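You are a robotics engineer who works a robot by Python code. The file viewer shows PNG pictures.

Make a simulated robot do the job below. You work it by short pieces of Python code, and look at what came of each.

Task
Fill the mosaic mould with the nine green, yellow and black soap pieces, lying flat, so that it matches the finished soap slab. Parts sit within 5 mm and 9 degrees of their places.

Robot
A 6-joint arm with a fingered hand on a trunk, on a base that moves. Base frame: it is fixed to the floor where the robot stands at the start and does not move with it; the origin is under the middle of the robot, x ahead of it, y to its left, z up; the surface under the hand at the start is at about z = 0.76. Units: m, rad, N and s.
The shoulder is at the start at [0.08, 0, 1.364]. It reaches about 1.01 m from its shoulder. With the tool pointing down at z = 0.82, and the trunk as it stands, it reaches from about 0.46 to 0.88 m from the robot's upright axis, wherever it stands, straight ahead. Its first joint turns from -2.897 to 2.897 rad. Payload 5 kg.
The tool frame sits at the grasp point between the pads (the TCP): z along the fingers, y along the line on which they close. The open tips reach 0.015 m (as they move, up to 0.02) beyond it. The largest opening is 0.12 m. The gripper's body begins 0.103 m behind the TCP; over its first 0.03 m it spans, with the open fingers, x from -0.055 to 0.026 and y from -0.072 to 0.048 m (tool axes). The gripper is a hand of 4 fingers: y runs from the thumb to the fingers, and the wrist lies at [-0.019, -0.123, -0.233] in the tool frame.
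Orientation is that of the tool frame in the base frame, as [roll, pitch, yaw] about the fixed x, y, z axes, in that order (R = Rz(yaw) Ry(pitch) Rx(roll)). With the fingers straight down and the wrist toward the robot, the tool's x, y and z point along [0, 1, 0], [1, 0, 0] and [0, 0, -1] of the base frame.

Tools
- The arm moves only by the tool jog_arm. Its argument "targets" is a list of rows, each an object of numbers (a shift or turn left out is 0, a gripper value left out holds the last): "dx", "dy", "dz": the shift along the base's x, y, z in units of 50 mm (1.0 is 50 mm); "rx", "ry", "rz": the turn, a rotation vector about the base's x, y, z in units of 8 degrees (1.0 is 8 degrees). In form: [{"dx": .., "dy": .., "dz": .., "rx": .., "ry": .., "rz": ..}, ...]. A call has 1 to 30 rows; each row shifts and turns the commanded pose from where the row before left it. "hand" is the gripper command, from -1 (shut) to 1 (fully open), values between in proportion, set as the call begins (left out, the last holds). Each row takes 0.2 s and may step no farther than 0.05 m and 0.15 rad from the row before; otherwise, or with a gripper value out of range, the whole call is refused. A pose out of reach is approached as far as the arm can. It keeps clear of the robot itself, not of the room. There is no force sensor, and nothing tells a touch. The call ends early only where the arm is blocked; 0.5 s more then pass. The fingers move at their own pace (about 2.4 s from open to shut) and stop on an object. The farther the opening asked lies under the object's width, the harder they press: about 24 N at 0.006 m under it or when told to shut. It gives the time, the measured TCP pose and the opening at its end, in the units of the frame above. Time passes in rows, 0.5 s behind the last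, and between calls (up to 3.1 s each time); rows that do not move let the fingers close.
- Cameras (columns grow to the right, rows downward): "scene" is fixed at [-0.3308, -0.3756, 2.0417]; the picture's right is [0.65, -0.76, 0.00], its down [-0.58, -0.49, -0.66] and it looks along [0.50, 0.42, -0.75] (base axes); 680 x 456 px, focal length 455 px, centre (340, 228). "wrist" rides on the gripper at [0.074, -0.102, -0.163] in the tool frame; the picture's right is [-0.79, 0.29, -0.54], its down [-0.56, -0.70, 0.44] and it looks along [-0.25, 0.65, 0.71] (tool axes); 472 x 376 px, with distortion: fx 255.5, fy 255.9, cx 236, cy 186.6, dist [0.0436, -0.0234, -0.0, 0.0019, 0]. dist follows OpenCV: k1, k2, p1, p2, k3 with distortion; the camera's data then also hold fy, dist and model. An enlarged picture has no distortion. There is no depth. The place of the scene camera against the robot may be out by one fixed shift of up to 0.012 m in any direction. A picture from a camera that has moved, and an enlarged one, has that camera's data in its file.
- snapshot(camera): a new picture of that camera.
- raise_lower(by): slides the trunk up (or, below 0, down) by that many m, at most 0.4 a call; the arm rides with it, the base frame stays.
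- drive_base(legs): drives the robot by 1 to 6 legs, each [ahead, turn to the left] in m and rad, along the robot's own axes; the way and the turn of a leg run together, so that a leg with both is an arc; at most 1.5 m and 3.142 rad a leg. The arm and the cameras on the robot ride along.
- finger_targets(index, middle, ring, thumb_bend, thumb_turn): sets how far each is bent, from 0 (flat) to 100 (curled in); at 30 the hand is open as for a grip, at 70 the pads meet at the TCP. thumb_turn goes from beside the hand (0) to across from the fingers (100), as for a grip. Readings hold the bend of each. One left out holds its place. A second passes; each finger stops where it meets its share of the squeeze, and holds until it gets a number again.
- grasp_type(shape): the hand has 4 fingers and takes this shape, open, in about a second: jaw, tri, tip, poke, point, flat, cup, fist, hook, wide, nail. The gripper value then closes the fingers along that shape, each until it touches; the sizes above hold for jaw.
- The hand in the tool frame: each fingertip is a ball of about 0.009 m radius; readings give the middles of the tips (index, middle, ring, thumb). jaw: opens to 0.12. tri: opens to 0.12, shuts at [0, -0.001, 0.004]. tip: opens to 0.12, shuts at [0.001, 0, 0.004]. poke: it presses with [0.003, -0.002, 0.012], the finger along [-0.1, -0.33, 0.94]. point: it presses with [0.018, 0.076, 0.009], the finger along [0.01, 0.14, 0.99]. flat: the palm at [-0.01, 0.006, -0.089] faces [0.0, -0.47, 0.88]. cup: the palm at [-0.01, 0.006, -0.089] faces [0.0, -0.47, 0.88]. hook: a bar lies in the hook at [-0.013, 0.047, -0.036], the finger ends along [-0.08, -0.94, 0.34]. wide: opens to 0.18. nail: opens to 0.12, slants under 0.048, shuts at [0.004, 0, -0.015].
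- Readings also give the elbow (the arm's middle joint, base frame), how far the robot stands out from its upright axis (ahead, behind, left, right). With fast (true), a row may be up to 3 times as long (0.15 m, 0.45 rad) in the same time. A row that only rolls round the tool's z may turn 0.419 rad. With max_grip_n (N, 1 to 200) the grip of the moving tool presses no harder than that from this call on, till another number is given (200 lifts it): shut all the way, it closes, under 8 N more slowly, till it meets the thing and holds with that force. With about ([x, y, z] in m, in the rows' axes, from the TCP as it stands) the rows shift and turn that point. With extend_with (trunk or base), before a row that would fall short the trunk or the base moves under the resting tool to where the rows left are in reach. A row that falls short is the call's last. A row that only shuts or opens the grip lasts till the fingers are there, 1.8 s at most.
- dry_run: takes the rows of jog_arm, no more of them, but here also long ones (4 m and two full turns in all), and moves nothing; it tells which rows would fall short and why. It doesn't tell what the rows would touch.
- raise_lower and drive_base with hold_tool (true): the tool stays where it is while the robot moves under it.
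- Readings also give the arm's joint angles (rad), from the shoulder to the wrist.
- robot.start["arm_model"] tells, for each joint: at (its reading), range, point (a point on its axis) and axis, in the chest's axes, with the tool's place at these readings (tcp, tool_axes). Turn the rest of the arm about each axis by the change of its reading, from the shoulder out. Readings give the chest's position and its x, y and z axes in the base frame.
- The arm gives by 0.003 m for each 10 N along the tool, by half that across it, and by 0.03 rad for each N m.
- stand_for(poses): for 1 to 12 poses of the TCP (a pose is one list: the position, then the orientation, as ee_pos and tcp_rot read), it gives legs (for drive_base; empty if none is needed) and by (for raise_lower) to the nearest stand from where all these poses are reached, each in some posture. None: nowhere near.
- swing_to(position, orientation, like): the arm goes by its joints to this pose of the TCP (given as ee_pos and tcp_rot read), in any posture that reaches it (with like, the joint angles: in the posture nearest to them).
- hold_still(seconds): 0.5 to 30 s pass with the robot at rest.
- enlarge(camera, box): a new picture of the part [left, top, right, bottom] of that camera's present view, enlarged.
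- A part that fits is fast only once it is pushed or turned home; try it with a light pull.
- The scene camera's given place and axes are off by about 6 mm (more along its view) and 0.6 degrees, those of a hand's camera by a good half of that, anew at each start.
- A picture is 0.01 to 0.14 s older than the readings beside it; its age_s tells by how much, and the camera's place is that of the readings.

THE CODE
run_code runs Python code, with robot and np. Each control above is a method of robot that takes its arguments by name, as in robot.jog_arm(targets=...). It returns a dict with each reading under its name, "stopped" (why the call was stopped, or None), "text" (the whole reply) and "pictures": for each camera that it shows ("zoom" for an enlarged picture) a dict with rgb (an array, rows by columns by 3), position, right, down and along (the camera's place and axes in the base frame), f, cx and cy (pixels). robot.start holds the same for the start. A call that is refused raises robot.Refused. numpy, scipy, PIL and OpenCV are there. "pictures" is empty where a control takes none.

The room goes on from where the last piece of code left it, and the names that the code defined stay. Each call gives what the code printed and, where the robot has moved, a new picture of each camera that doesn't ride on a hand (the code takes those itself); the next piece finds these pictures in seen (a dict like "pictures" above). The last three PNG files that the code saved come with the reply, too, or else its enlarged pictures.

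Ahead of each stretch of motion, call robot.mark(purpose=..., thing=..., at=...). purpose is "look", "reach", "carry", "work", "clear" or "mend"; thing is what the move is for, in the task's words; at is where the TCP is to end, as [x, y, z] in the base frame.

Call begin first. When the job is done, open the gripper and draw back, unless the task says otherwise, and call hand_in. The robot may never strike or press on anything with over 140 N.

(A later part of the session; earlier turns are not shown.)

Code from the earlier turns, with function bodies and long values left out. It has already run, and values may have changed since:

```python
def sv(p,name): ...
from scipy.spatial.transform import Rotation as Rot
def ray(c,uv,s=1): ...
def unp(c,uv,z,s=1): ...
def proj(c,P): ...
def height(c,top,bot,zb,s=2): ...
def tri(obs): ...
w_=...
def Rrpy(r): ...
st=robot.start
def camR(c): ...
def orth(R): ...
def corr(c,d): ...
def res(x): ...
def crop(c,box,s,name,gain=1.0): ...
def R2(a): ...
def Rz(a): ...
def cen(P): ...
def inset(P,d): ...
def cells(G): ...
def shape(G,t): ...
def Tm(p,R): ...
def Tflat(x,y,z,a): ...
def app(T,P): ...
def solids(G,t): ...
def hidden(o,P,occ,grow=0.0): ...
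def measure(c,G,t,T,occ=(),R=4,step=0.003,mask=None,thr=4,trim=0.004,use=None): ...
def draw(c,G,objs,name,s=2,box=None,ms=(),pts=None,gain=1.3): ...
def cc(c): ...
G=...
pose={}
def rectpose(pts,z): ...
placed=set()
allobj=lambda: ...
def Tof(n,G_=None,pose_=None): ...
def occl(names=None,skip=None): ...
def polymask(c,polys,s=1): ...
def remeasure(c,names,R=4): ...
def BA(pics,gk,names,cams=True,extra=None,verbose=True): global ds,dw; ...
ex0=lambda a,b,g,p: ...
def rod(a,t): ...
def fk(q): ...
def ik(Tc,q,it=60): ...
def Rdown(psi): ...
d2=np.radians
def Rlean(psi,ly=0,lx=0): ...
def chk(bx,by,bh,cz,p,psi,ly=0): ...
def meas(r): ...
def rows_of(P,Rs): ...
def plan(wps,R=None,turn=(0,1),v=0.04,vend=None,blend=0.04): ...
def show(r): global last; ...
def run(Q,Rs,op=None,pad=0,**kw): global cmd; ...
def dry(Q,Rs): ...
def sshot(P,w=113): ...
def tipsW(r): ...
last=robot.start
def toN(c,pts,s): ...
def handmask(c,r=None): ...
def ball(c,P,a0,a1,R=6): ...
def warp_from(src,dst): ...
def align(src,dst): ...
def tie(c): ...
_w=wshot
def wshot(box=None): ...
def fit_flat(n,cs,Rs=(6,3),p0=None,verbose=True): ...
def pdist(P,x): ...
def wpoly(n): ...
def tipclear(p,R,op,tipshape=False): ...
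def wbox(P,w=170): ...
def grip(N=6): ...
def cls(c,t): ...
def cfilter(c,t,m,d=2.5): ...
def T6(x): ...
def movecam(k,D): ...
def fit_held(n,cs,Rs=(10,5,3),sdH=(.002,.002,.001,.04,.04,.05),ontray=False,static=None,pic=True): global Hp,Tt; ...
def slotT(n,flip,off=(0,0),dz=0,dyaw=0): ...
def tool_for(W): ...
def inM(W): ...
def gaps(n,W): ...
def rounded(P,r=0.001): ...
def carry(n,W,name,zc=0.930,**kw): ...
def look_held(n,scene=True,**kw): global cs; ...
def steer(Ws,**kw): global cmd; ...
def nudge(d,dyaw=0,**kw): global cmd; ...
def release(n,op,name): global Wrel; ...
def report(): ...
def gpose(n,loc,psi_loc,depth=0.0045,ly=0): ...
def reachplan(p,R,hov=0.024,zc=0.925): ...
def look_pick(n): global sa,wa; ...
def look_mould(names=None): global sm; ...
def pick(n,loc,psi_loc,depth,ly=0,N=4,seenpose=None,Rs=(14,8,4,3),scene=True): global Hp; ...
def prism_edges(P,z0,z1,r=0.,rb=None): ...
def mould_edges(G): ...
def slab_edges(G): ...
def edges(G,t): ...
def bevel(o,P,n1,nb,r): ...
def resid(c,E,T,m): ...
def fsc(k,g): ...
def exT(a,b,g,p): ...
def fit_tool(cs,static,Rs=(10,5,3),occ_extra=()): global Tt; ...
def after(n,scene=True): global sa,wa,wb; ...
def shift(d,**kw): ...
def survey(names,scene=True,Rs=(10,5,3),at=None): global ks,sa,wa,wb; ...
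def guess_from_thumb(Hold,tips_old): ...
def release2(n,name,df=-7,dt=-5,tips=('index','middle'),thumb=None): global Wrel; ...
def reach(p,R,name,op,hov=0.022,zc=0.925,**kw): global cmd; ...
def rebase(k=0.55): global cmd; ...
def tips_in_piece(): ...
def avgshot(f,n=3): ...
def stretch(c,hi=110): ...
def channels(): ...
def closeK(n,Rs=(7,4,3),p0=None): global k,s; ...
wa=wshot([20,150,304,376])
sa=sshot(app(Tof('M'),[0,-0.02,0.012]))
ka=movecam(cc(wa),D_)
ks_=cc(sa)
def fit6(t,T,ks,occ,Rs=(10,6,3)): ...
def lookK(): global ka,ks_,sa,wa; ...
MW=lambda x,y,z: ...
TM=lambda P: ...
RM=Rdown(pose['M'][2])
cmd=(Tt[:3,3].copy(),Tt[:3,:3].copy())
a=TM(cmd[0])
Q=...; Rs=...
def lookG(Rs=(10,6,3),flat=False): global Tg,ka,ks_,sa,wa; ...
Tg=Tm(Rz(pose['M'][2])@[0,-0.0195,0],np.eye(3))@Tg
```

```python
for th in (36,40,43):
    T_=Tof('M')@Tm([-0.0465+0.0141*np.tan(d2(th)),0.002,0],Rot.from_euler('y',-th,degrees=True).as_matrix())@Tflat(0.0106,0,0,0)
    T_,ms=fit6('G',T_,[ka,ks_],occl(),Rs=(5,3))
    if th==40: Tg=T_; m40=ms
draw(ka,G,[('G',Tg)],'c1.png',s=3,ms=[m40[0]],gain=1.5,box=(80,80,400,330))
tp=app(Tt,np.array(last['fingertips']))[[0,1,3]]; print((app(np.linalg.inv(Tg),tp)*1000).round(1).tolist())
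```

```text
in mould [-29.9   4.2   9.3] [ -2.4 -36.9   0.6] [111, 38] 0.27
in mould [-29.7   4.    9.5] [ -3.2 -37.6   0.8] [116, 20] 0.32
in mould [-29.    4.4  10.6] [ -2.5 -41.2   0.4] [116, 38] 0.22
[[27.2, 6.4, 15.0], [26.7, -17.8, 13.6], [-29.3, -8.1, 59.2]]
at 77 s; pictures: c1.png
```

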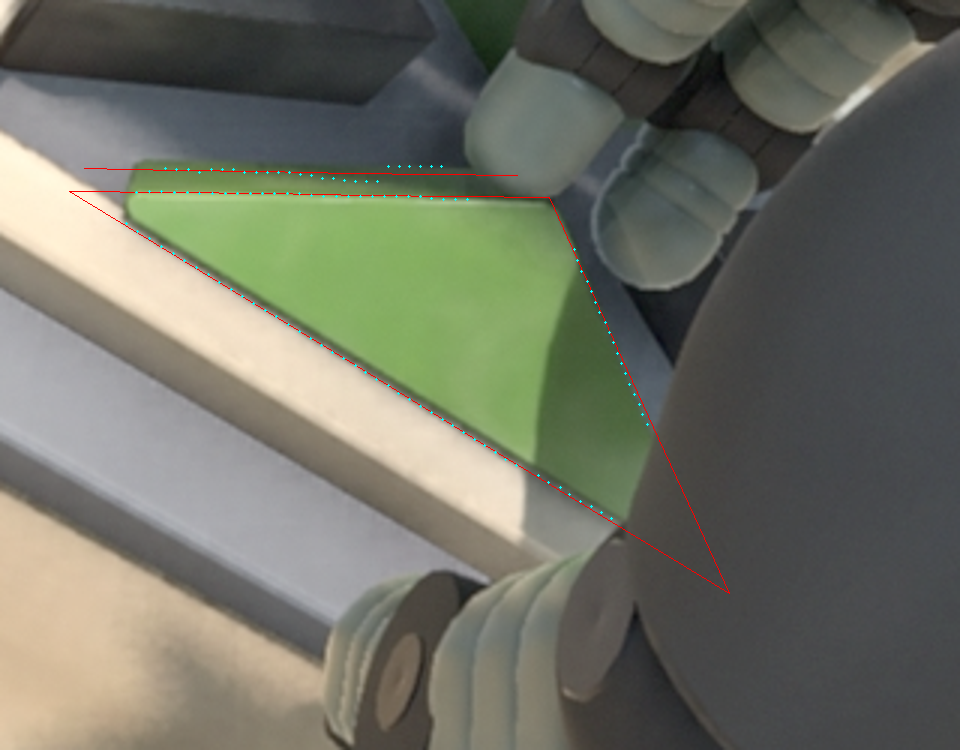

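```python
shift([(0,-2,0),(4,-1,1),(16,2,2),(32,2,2),(44,2,2),(50,2,2),(54,2,2),(57,2,2)],pad=2)
Tg=slotT('G1',False,off=(0.013,0.002))
lookG(Rs=(14,8,4,3))
```

```text
t 79.3 stopped None pos [ 0.7176 -0.397   0.9117] err mm [-0.4  1.6  0.7] rot err [ 0.004  0.    -0.002] open 0.0518 bend [53.0, 52.0, 95.0, 52.0, 100.0] 
 tips [[10.9, 35.6, 5.0], [-11.2, 35.5, 5.0], [-33.5, -8.3, -65.2], [-0.1, -36.5, 3.6]] q [0.63, 0.487, 0.0, 1.564, 0.389, -1.527, -0.588] chest [0.1271, -0.0106, 1.3636]
tool [ 0.7173 -0.3977  0.9116] corr [-0.7 -0.2  0.1  1.5  0.1 -0.9] 876 0.14
in mould [-22.5   1.4   0.9] [-0.6 -0.1 -0.1] [78, 131] 0.16
tips in mould [[39.5, 11.9, 39.6], [39.4, -10.2, 39.5], [-32.6, 1.0, 41.1]] on piece [[62.1, 10.3, 38.6], [62.0, -11.8, 38.3], [-10.0, -0.8, 40.2]]
at 79 s; pictures: scene, c1.png, c2.png
```

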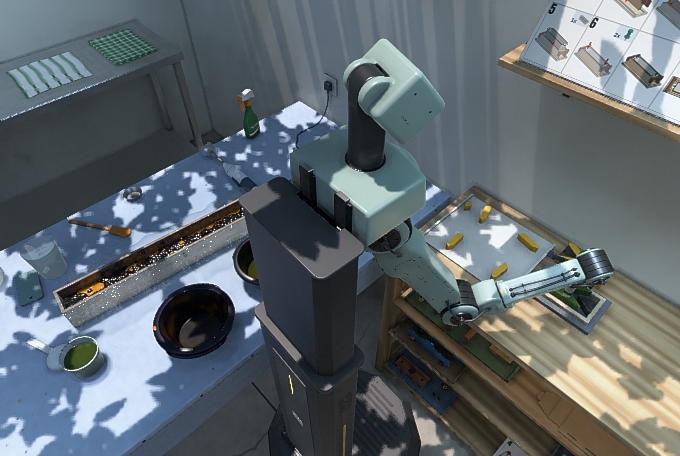

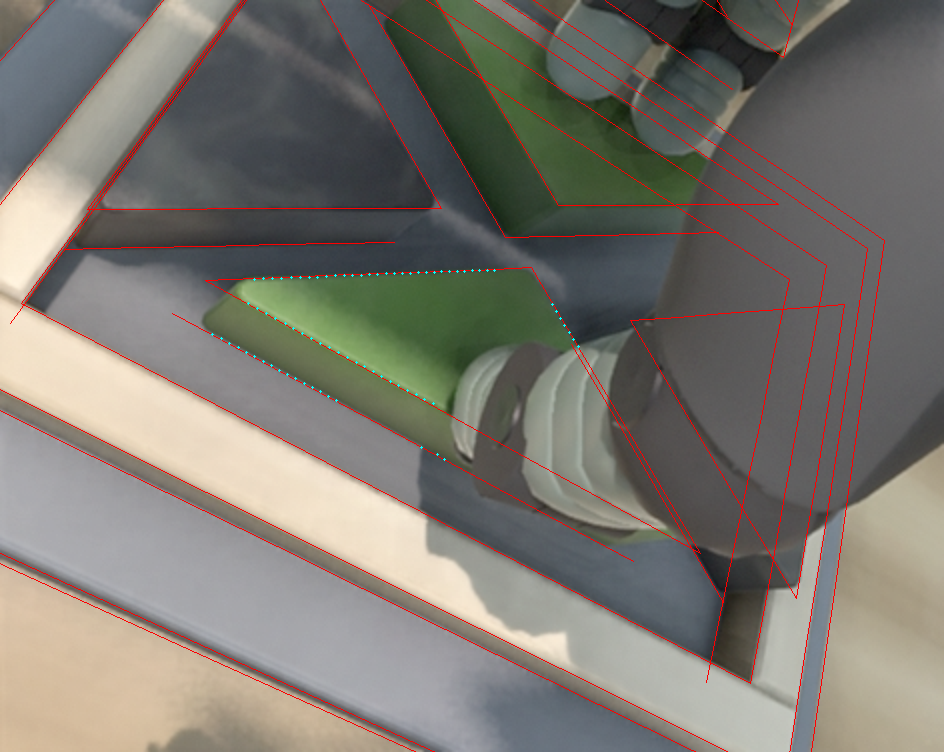

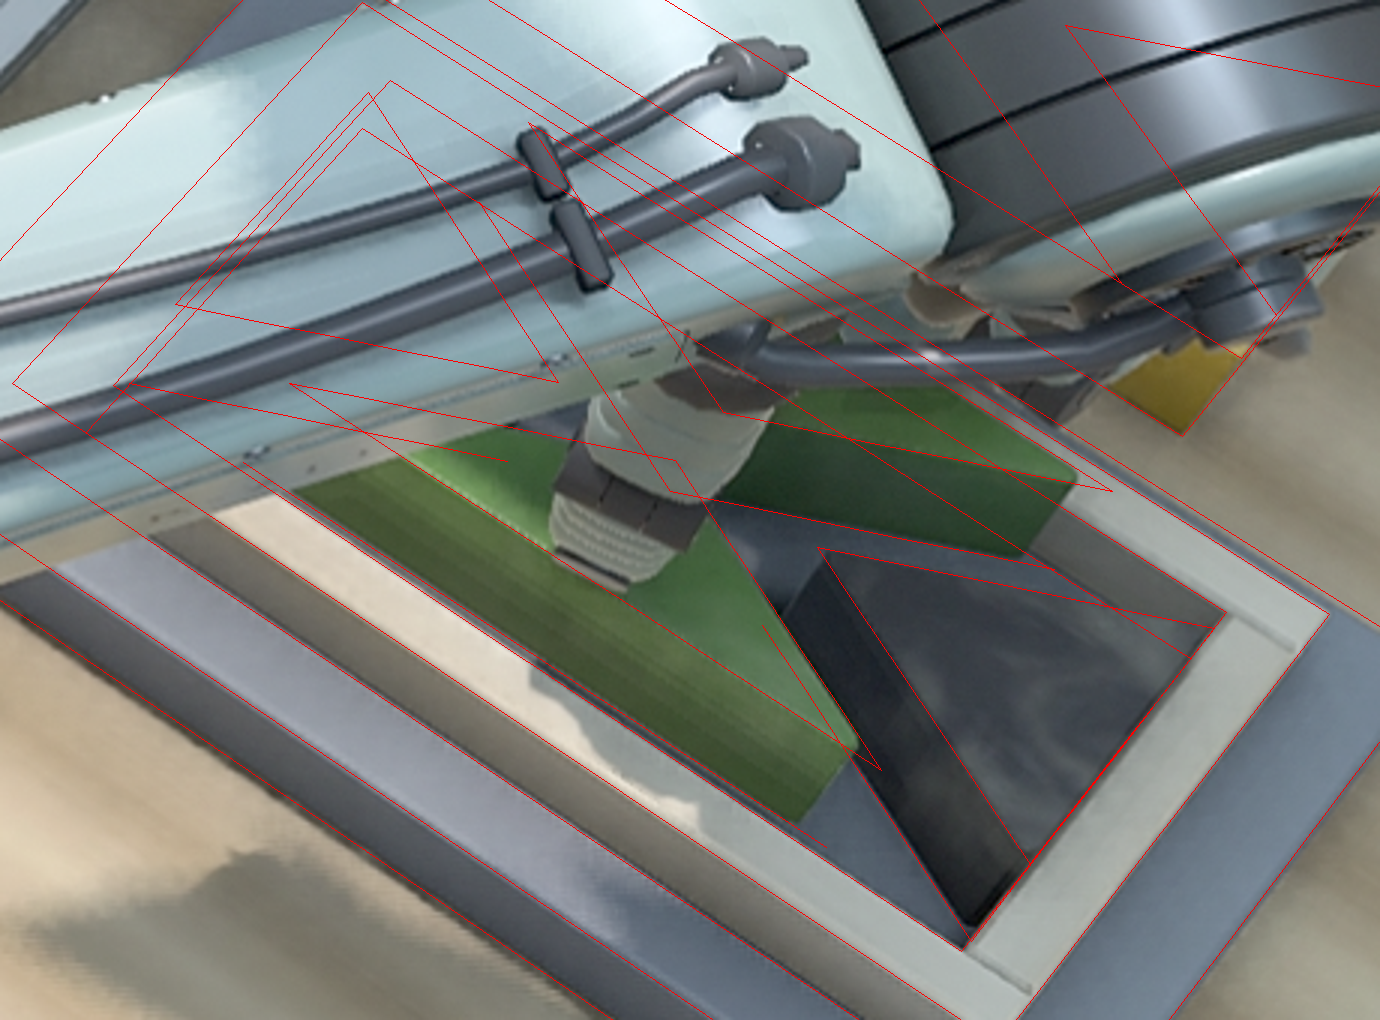

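```python
f0=TM(app(Tt,np.array(last['fingertips'])[:2].mean(0))); print(f0)
cmd=(Tt[:3,3].copy(),Tt[:3,:3].copy()); a=TM(cmd[0]); F=lambda x,y,z:MW(*(a+np.array([x,y,z])-f0))
Q,Rs=plan([F(4.8,0.5,40),F(4.8,0.5,22),F(-8.5,0.1,22)],blend=0.006,v=0.012,vend=0.004); run(Q,Rs,pad=1)
Tg=slotT('G1',False,off=(0.002,0.0))
lookG(Rs=(12,6,3))
```

```text
[39.5  0.9 39.5]
t 80.9 stopped None pos [ 0.6706 -0.393   0.8929] err mm [ 1.1  0.6 -1.2] rot err [-0.004 -0.005  0.001] open 0.0518 bend [53.0, 52.0, 95.0, 52.0, 100.0] 
 tips [[10.9, 35.6, 5.0], [-11.2, 35.5, 5.0], [-33.5, -8.3, -65.2], [-0.1, -36.5, 3.6]] q [0.691, 0.387, 0.0, 1.67, 0.421, -1.55, -0.637] chest [0.1271, -0.0105, 1.3637]
tool [ 0.6705 -0.3945  0.8931] corr [-1.5  0.1 -0.2 -0.5  0.6  0.6] 795 0.15
in mould [-31.1  -1.4  -0.9] [-2.6 -1.5 -3.6] [61, 43] 0.14
tips in mould [[-7.3, 10.3, 21.3], [-7.5, -11.8, 21.3], [-79.4, -0.7, 22.4]] on piece [[23.6, 12.2, 22.2], [24.9, -9.9, 21.2], [-47.6, -3.4, 24.5]]
at 81 s; pictures: scene, c1.png, c2.png
```

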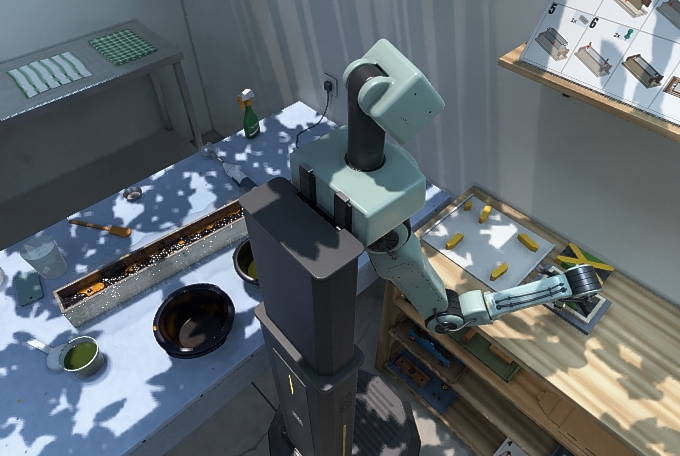

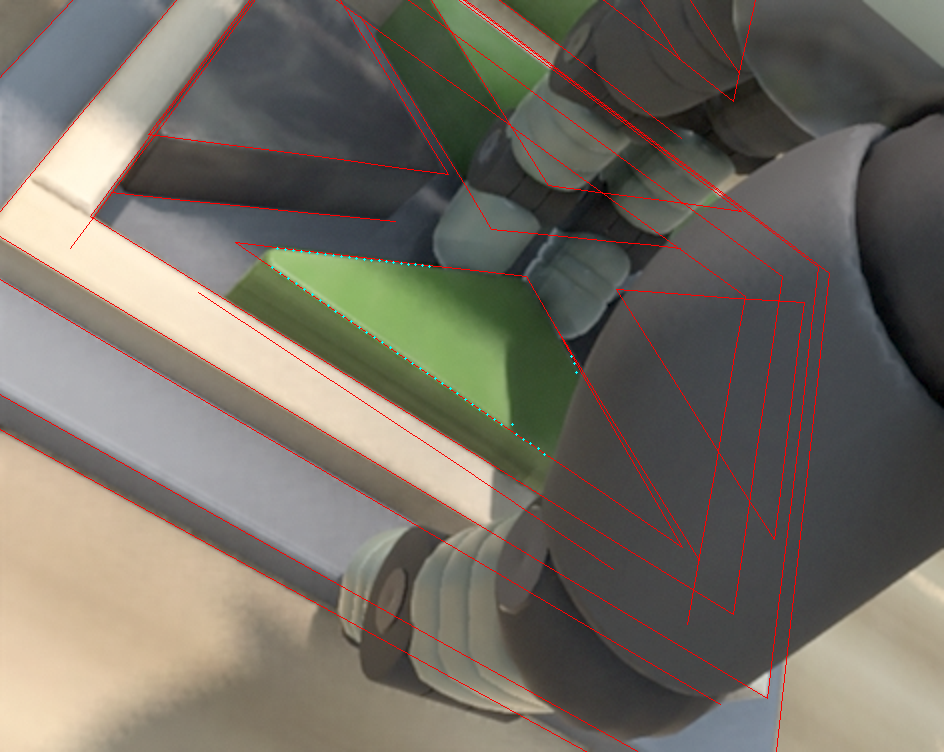

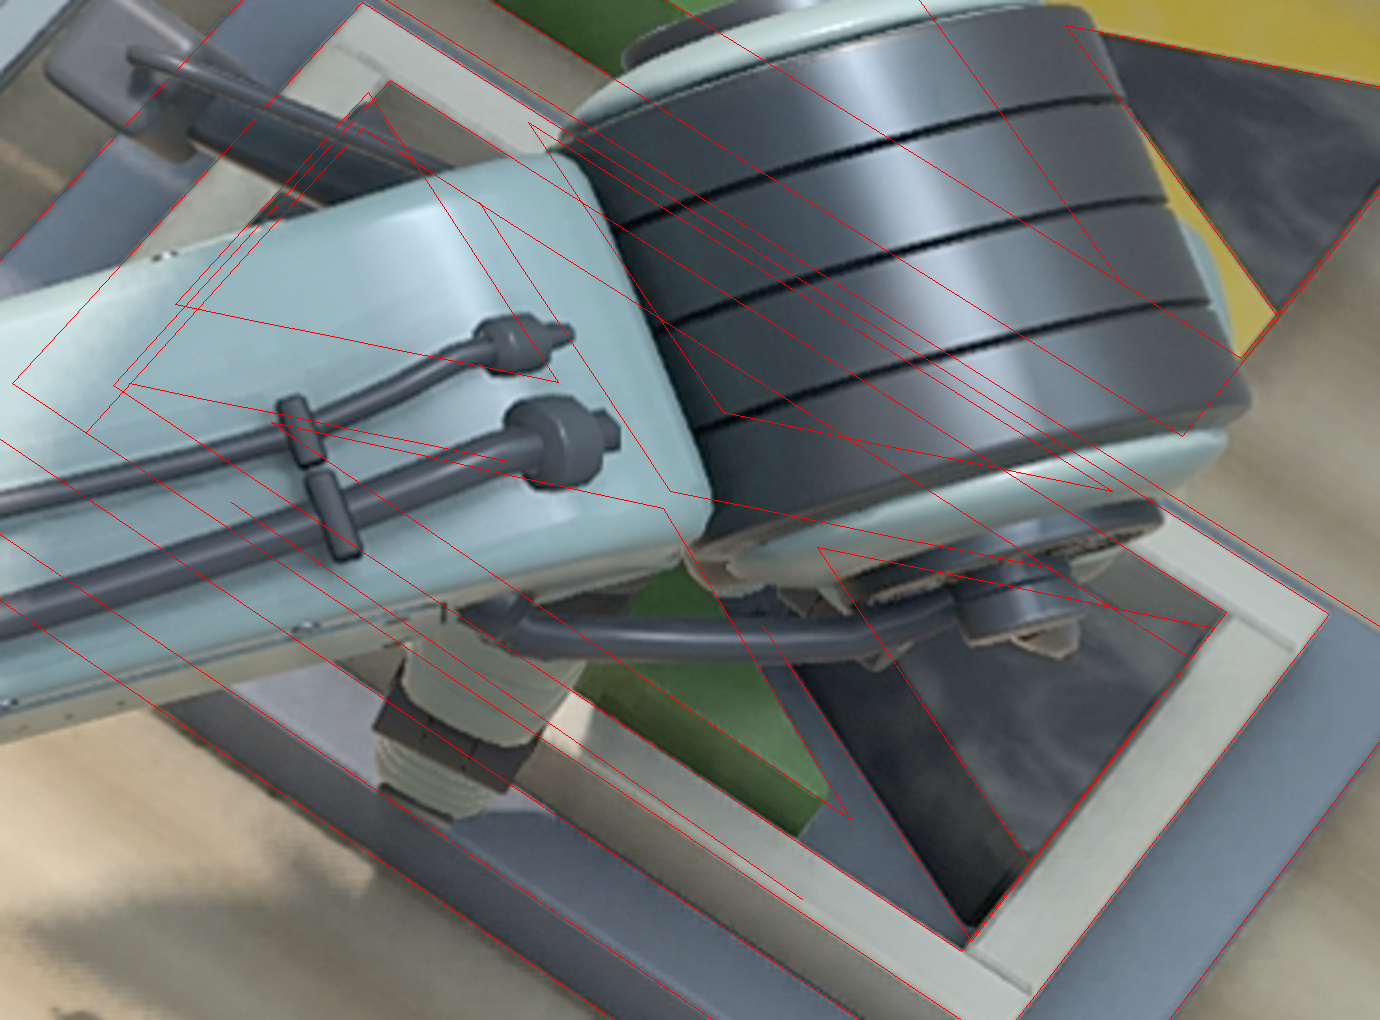

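```python
shift([(-2.2,0.6,0),(-4.4,0.9,0)],pad=1)
pose['G1']=np.r_[slotT('G1',False)[:2,3],pose['M'][2]]; placed.add('G1')
survey(['G1'],at=app(Tof('G1'),[0,0,0.015]),Rs=(8,4,3)); print(channels())
print('tips',TM(app(Tt,np.array(last['fingertips']))[[0,1,3]]).tolist())
```

```text
t 81.8 stopped None pos [ 0.6666 -0.3927  0.8939] err mm [ 1.4 -0.4 -0.2] rot err [-0.003 -0.003  0.001] open 0.052 bend [52.0, 52.0, 95.0, 52.0, 100.0] 
 tips [[10.9, 35.6, 5.0], [-10.8, 35.7, 4.9], [-33.5, -8.3, -65.2], [-0.1, -36.5, 3.6]] q [0.695, 0.379, 0.0, 1.684, 0.421, -1.557, -0.637] chest [0.1273, -0.0106, 1.3636]
tool [ 0.6665 -0.3931  0.8936] corr [-0.5 -0.1  0.3 -0.5  0.5  0.5] 869 0.15
G1 off mm [-0.3  0.2] turn 0.4 {'near': 0.2}
G2 off mm [1.  0.9] turn 0.1 {'far': -0.3}
K1 off mm [ 0.9 -0.8] turn 0.0 {'right': -0.1}
K2 off mm [0.3 0.8] turn 0.0 {'left': -0.1}
{'far left': [2.5, 2.5], 'near left': [2.9, 3.1], 'far right': [3.0, 3.0], 'near right': [3.4, 3.2]}
tips [[-11.5, 11.2, 21.8], [-11.4, -10.5, 21.8], [-83.6, 0.3, 23.0]]
at 82 s; pictures: scene, c1.png, c2.png
```

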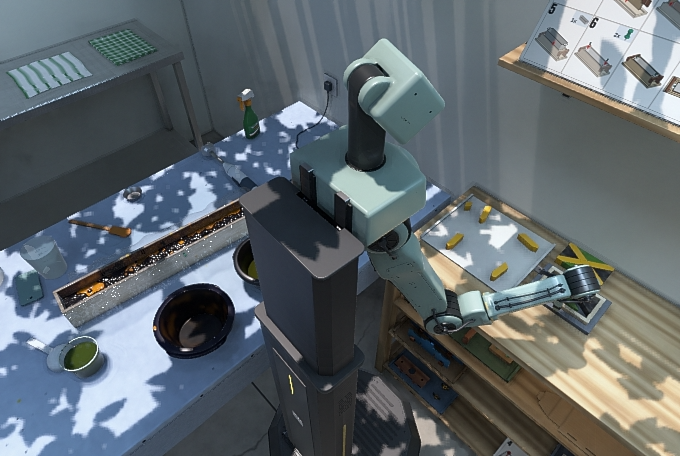

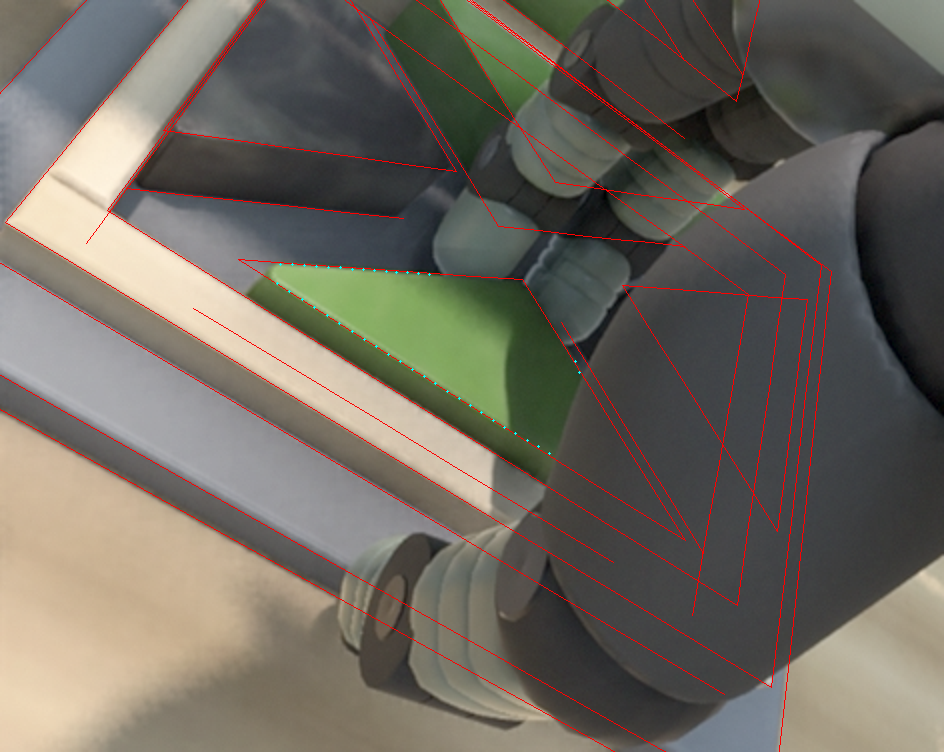

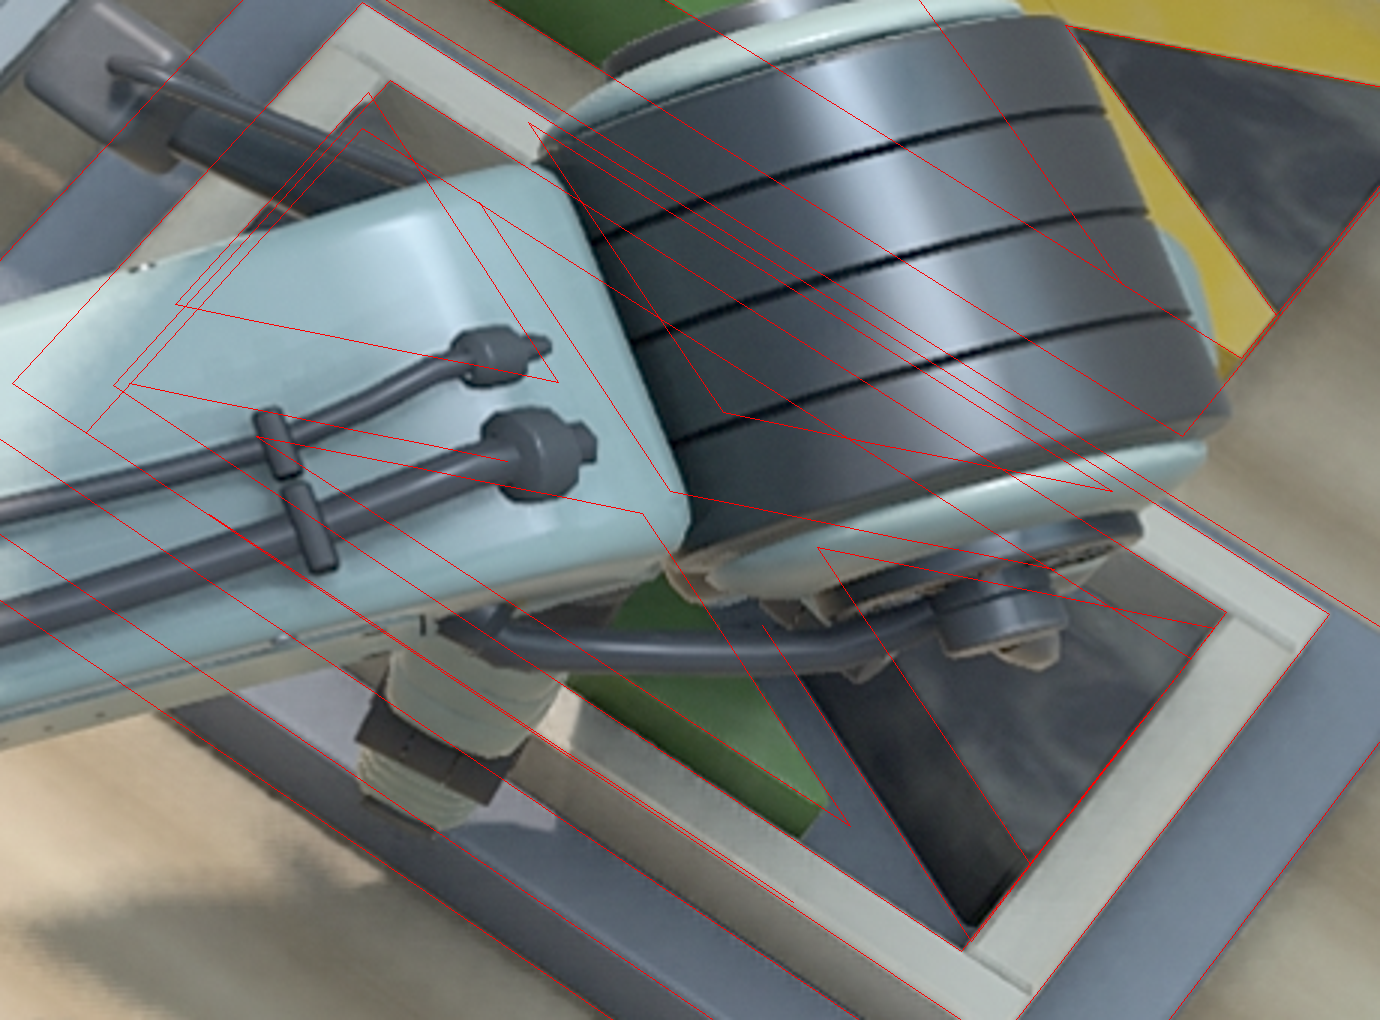

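```python
np.set_printoptions(precision=4,suppress=True,linewidth=160)
for t in 'YWDGK': print(t,(shape(G,t)*1000).round(1).tolist(), 'cell',(cells(G)[t]*1000).round(1).tolist())
for n in ['YC','YA','YB','YD','D']:
    for fl in (False,True):
        X=inM(slotT(n,fl)); print(n,fl,(X[:3,3]*1000).round(1),np.degrees(np.arctan2(X[1,0],X[0,0])).round(1))
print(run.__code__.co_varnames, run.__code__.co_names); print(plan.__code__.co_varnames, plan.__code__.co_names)
import dis
s0=robot.snapshot(camera='scene')['pictures']['scene']; crop(s0,(200,60,680,400),2,'c1.png',1.3)
st=sshot(np.array([0.76,-0.1,0.87]),w=150); draw(cc(st),G,allobj(),'c2.png',s=2)
w_=wshot(); draw(cc(w_),G,allobj(),'c3.png',s=2)
```

```text
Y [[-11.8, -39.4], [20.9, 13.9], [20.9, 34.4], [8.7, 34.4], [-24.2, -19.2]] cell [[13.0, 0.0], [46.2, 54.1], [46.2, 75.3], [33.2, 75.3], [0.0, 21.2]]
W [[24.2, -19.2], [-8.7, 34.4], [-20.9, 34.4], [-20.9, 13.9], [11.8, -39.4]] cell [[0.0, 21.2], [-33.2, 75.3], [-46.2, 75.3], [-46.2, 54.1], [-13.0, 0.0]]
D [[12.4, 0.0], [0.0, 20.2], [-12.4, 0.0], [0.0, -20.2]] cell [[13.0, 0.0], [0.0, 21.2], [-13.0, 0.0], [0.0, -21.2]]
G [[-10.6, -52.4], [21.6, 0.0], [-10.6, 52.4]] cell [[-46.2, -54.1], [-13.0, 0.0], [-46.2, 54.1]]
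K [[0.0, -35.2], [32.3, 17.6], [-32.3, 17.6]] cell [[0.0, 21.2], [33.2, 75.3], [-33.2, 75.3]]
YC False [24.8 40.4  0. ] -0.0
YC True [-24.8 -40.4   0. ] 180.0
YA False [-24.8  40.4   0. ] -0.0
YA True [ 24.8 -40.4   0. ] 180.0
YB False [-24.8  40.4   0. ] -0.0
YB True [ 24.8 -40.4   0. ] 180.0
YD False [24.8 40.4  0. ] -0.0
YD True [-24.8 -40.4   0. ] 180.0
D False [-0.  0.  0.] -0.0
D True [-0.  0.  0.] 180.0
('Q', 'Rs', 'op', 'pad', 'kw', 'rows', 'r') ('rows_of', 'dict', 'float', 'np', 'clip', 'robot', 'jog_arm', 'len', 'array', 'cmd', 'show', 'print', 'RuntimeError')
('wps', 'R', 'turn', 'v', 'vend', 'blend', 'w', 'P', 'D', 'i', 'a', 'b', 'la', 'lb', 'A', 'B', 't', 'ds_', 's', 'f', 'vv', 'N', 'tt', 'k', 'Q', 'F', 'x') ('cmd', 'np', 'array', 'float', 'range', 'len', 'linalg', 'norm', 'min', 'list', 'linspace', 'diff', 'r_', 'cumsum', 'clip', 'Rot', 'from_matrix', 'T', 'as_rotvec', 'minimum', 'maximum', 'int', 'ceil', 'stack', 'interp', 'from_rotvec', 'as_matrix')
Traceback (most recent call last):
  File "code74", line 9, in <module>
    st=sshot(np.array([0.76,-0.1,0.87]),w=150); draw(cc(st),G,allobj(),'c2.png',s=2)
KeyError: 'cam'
at 82 s; pictures: c1.png
```

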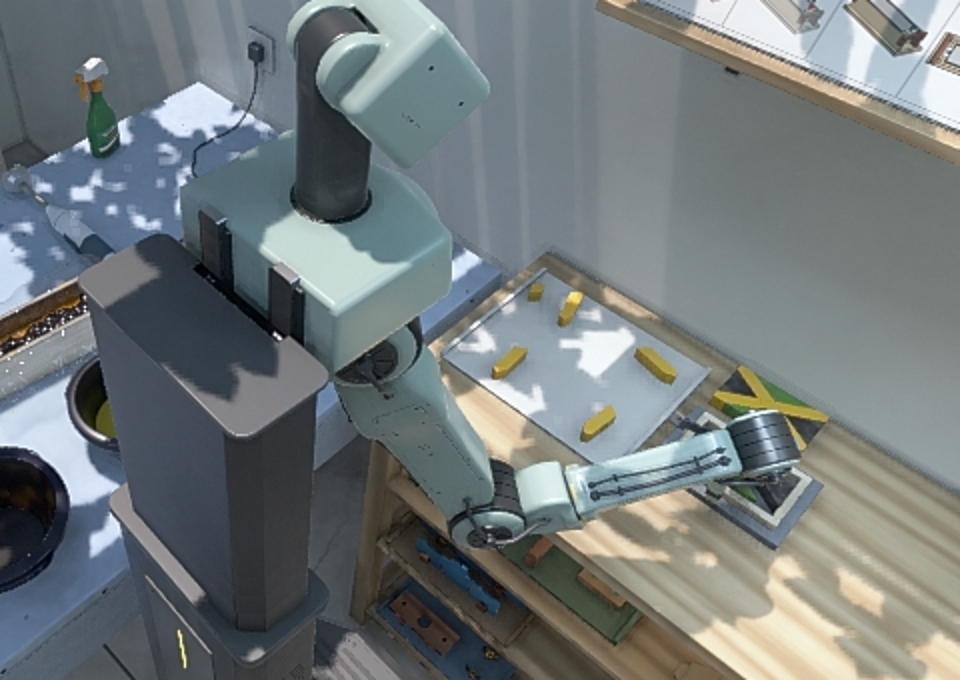

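```python
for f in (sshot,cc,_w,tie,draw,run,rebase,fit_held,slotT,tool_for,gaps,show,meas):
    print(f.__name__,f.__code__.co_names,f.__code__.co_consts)
print(s0.keys())
dis.dis(sshot)
```

```text
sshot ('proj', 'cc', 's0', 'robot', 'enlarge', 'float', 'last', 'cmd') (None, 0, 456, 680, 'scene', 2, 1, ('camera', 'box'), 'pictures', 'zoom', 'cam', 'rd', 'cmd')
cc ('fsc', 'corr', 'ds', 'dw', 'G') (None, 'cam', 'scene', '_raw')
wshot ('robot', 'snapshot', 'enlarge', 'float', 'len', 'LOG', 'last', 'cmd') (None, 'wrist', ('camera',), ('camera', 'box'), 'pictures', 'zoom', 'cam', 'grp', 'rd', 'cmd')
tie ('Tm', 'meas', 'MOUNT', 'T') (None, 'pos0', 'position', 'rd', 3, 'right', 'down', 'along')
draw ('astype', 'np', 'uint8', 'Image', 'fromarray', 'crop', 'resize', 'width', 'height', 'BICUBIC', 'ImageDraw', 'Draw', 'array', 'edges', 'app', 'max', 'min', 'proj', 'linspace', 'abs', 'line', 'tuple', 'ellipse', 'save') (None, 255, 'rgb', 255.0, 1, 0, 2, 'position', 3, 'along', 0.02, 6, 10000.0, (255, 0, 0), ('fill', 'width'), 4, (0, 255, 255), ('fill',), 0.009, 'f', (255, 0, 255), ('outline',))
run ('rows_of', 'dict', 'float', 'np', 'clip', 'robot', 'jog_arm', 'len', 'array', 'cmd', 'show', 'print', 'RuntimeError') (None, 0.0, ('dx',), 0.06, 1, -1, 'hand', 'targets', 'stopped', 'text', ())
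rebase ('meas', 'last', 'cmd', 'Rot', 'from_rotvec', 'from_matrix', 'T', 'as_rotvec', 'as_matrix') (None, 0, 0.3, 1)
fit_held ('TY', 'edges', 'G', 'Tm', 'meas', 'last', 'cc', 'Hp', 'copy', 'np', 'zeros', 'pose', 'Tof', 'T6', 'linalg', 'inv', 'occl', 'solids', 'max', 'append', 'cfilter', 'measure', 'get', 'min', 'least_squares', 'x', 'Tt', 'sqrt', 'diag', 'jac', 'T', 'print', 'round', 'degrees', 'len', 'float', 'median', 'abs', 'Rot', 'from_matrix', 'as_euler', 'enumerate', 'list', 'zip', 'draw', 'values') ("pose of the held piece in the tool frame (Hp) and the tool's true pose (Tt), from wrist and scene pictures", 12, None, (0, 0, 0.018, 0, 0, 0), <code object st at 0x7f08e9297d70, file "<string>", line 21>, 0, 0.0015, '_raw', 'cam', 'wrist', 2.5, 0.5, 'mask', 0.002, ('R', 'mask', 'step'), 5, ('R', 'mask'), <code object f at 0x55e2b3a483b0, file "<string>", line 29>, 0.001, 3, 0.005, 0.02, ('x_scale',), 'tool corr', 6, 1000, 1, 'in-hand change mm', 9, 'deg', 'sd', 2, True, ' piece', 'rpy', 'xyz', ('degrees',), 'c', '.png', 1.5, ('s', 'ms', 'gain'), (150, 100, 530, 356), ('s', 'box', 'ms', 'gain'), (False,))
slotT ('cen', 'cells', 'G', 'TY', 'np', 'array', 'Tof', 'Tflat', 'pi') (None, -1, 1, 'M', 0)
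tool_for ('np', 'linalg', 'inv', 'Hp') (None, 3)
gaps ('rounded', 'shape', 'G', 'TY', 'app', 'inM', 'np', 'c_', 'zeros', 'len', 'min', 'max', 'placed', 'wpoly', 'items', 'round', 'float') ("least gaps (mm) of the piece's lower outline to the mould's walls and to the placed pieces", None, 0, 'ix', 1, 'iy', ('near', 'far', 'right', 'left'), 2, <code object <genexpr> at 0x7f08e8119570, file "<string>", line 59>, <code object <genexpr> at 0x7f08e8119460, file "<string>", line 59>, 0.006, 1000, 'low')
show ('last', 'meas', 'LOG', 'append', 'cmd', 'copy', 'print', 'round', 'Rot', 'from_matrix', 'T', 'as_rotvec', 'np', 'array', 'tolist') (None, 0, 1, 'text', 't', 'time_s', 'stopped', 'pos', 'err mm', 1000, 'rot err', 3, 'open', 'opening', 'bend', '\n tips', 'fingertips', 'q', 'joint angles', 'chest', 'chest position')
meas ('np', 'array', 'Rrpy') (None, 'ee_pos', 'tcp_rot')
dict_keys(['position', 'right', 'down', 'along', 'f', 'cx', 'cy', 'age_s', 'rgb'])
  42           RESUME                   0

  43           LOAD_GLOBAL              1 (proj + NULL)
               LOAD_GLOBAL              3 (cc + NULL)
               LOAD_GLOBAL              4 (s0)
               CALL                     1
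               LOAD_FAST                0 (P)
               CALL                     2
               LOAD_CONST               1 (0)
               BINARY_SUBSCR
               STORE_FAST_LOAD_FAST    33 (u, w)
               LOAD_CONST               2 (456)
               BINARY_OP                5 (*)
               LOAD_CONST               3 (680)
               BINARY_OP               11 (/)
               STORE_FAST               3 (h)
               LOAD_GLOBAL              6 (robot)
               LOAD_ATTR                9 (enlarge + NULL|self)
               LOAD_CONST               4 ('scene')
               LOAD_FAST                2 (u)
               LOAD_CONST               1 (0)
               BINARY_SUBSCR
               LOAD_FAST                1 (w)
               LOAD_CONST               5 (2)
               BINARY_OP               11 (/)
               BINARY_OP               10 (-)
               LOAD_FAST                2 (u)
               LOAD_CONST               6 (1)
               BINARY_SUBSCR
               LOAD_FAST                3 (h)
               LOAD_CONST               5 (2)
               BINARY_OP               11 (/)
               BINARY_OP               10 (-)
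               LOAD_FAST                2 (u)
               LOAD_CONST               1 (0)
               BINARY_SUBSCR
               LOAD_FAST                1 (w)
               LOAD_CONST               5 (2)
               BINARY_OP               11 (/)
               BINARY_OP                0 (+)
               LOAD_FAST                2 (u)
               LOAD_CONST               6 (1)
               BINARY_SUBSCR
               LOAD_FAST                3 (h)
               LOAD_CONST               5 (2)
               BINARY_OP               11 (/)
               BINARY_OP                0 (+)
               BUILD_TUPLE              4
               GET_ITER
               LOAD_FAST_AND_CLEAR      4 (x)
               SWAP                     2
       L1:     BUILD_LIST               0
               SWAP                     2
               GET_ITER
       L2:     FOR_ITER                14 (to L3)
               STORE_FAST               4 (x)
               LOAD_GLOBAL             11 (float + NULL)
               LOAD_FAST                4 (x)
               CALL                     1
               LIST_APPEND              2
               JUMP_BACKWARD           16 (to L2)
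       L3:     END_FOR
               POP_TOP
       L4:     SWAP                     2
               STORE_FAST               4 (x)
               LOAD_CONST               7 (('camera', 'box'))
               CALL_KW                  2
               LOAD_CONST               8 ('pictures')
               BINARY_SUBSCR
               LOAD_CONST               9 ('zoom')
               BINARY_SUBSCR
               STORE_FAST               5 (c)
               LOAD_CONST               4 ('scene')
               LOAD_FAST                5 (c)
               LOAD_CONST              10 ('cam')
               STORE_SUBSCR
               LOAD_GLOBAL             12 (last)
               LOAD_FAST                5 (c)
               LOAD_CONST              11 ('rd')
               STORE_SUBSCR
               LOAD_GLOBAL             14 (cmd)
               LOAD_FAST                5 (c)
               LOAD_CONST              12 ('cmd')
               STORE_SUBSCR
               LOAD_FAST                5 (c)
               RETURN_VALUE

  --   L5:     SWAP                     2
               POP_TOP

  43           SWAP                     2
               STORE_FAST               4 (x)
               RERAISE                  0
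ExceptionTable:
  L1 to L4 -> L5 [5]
at 82 s; pictures: none, as the robot has not moved
```

```python
s0['cam']='scene'
for n in ['YC','YA','YB','YD','D']:
    c_=sshot(app(Tof(n),[0,0,0.01])); old=pose[n].copy(); fit_flat(n,[c_],Rs=(6,3)); print('   moved',((pose[n]-old)[:2]*1000).round(1),np.degrees(pose[n][2]-old[2]).round(1))
c_=sshot(np.array([0.76,-0.1,0.87]),w=150); draw(cc(c_),G,allobj(),'c2.png',s=2)
c_=wshot(); draw(cc(c_),G,allobj(),'c3.png',s=2)
print(TM(tipsW(last)))
```

```text
YC [ 0.8313 -0.2139] -168.33 [83] med 0.1
   moved [ 0.1 -0.1] 0.1
YA [ 0.8532 -0.0415] 69.46 [67] med 0.15
   moved [-0.1  0.1] 0.2
YB [ 0.6745 -0.0242] 54.27 [87] med 0.12
   moved [-0.  0.] -0.1
YD [ 0.6563 -0.1972] 108.95 [87] med 0.12
   moved [ 0.1 -0. ] -0.1
D [0.8511 0.0248] -104.21 [35] med 0.08
   moved [ 0.2 -0. ] -0.0
[[-11.4  11.7  22. ]
 [-11.3 -10.   22.1]
 [-55.4 -32.8  92.1]
 [-83.5   0.7  23.3]]
at 82 s; pictures: c2.png, c3.png
```

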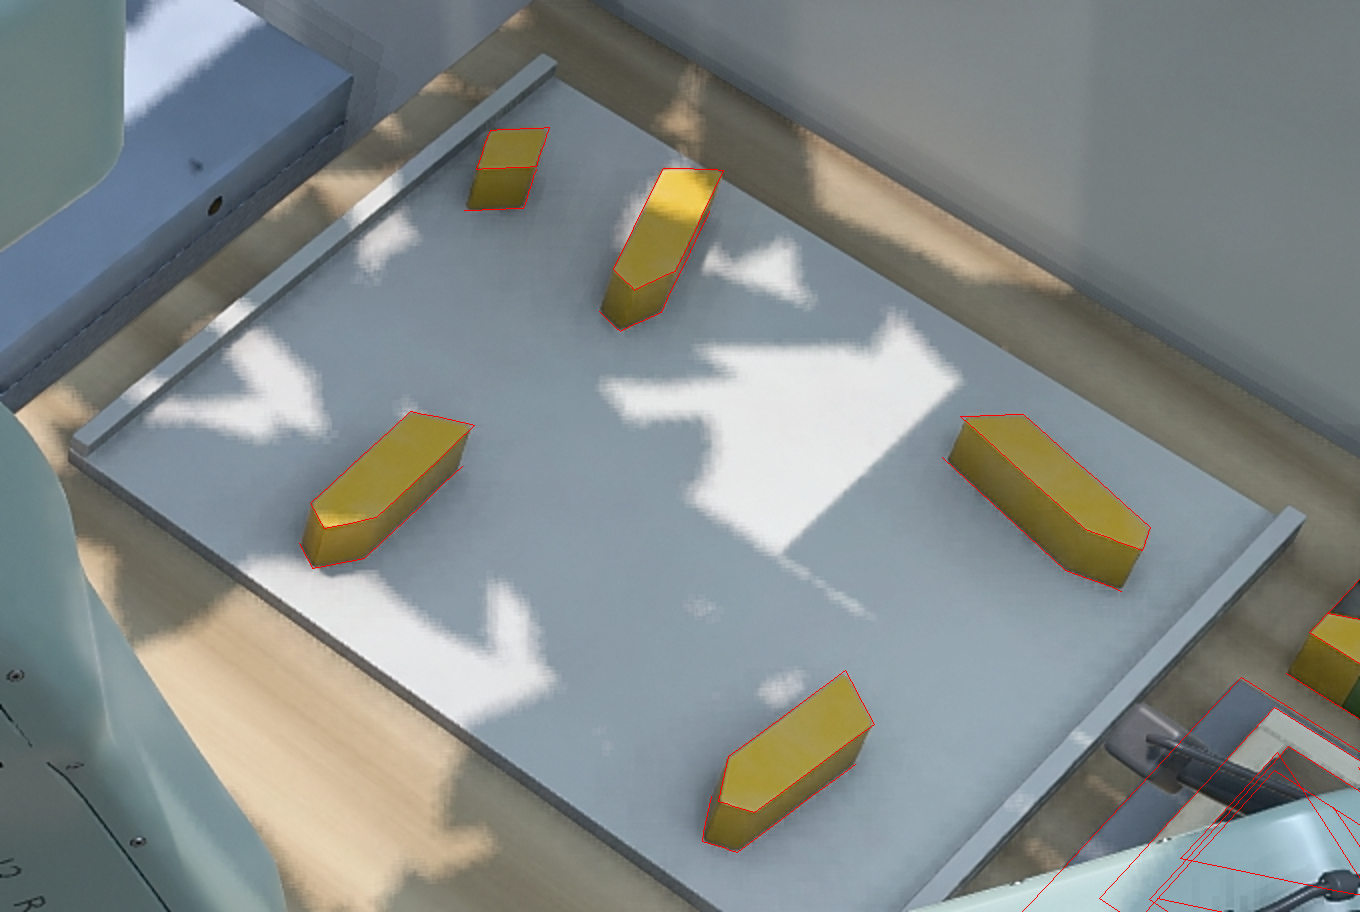

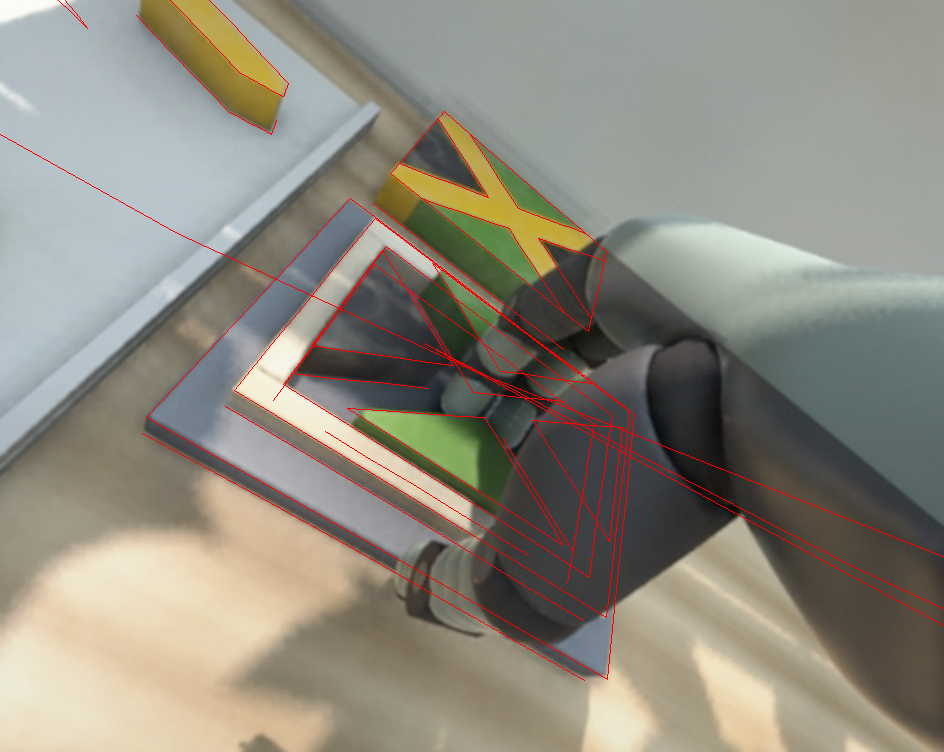

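```python
PL={'YC':d2(148.5)}
p,R=gpose('YC',(0,0),PL['YC'],depth=0.0025); print(p); tipclear(p,R,0.038)
robot.mark(purpose='clear',thing='green soap piece',at=(cmd[0]+[0.003,0,0.03]).tolist())
cmd=(Tt[:3,3].copy(),Tt[:3,:3].copy())
shift([(3,0,1),(3.5,0,10),(3.5,0,28)])
robot.mark(purpose='reach',thing='yellow soap piece',at=p.tolist())
a=cmd[0]; Q,Rs=plan([np.r_[a[:2],0.936],np.r_[p[:2],0.925],p+[0,0,0.024]],R,turn=(0.1,0.9),blend=0.02,vend=0.008); print(len(Q)); run(Q,Rs,op=0.038)
sp=look_pick('YC'); look_mould()
```

```text
[ 0.8321 -0.2142  0.8829]
  tip [(9.2, 'YC'), (148.3, 'K2')]
  tip [(9.2, 'YC'), (127.1, 'K2')]
  tip [(7.1, 'YC'), (97.2, 'YD')]
t 82.9 stopped None pos [ 0.6685 -0.3947  0.9223] err mm [-1.4 -1.2  0.7] rot err [-0.     0.001  0.001] open 0.0515 bend [52.0, 53.0, 95.0, 52.0, 100.0] 
 tips [[10.9, 35.6, 5.0], [-10.8, 34.8, 4.7], [-33.5, -8.3, -65.2], [-0.1, -36.5, 3.6]] q [0.691, 0.415, 0.0, 1.716, 0.421, -1.618, -0.607] chest [0.1272, -0.0105, 1.3636]
10
t 85.3 stopped None pos [ 0.8319 -0.2134  0.906 ] err mm [-0.2  0.8 -0.9] rot err [0.    0.004 0.   ] open 0.0387 bend [57.0, 57.0, 95.0, 57.0, 100.0] 
 tips [[10.8, 26.8, 5.3], [-10.8, 28.7, 5.8], [-33.5, -8.3, -65.2], [0.3, -29.5, 3.3]] q [0.171, 0.454, 0.0, 1.606, -0.016, -1.417, 0.019] chest [0.1273, -0.0105, 1.3637]
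YC [ 0.831  -0.2138] -168.74 [48] med 0.2
 seen by wrist, off [-0.3  0.1] -0.4
mould moved [ 0.04 -0.01 -0.02]
G1 off mm [ 0.1 -0.2] turn 0.0 {'near': 0.9}
G2 off mm [1.1 0.9] turn 0.1 {'far': -0.3}
K1 off mm [ 1.2 -0.3] turn 0.1 {'right': 0.4}
K2 off mm [0.3 0.8] turn -0.0 {'left': -0.1}
at 85 s; pictures: scene, c1.png, c2.png, c3.png
```

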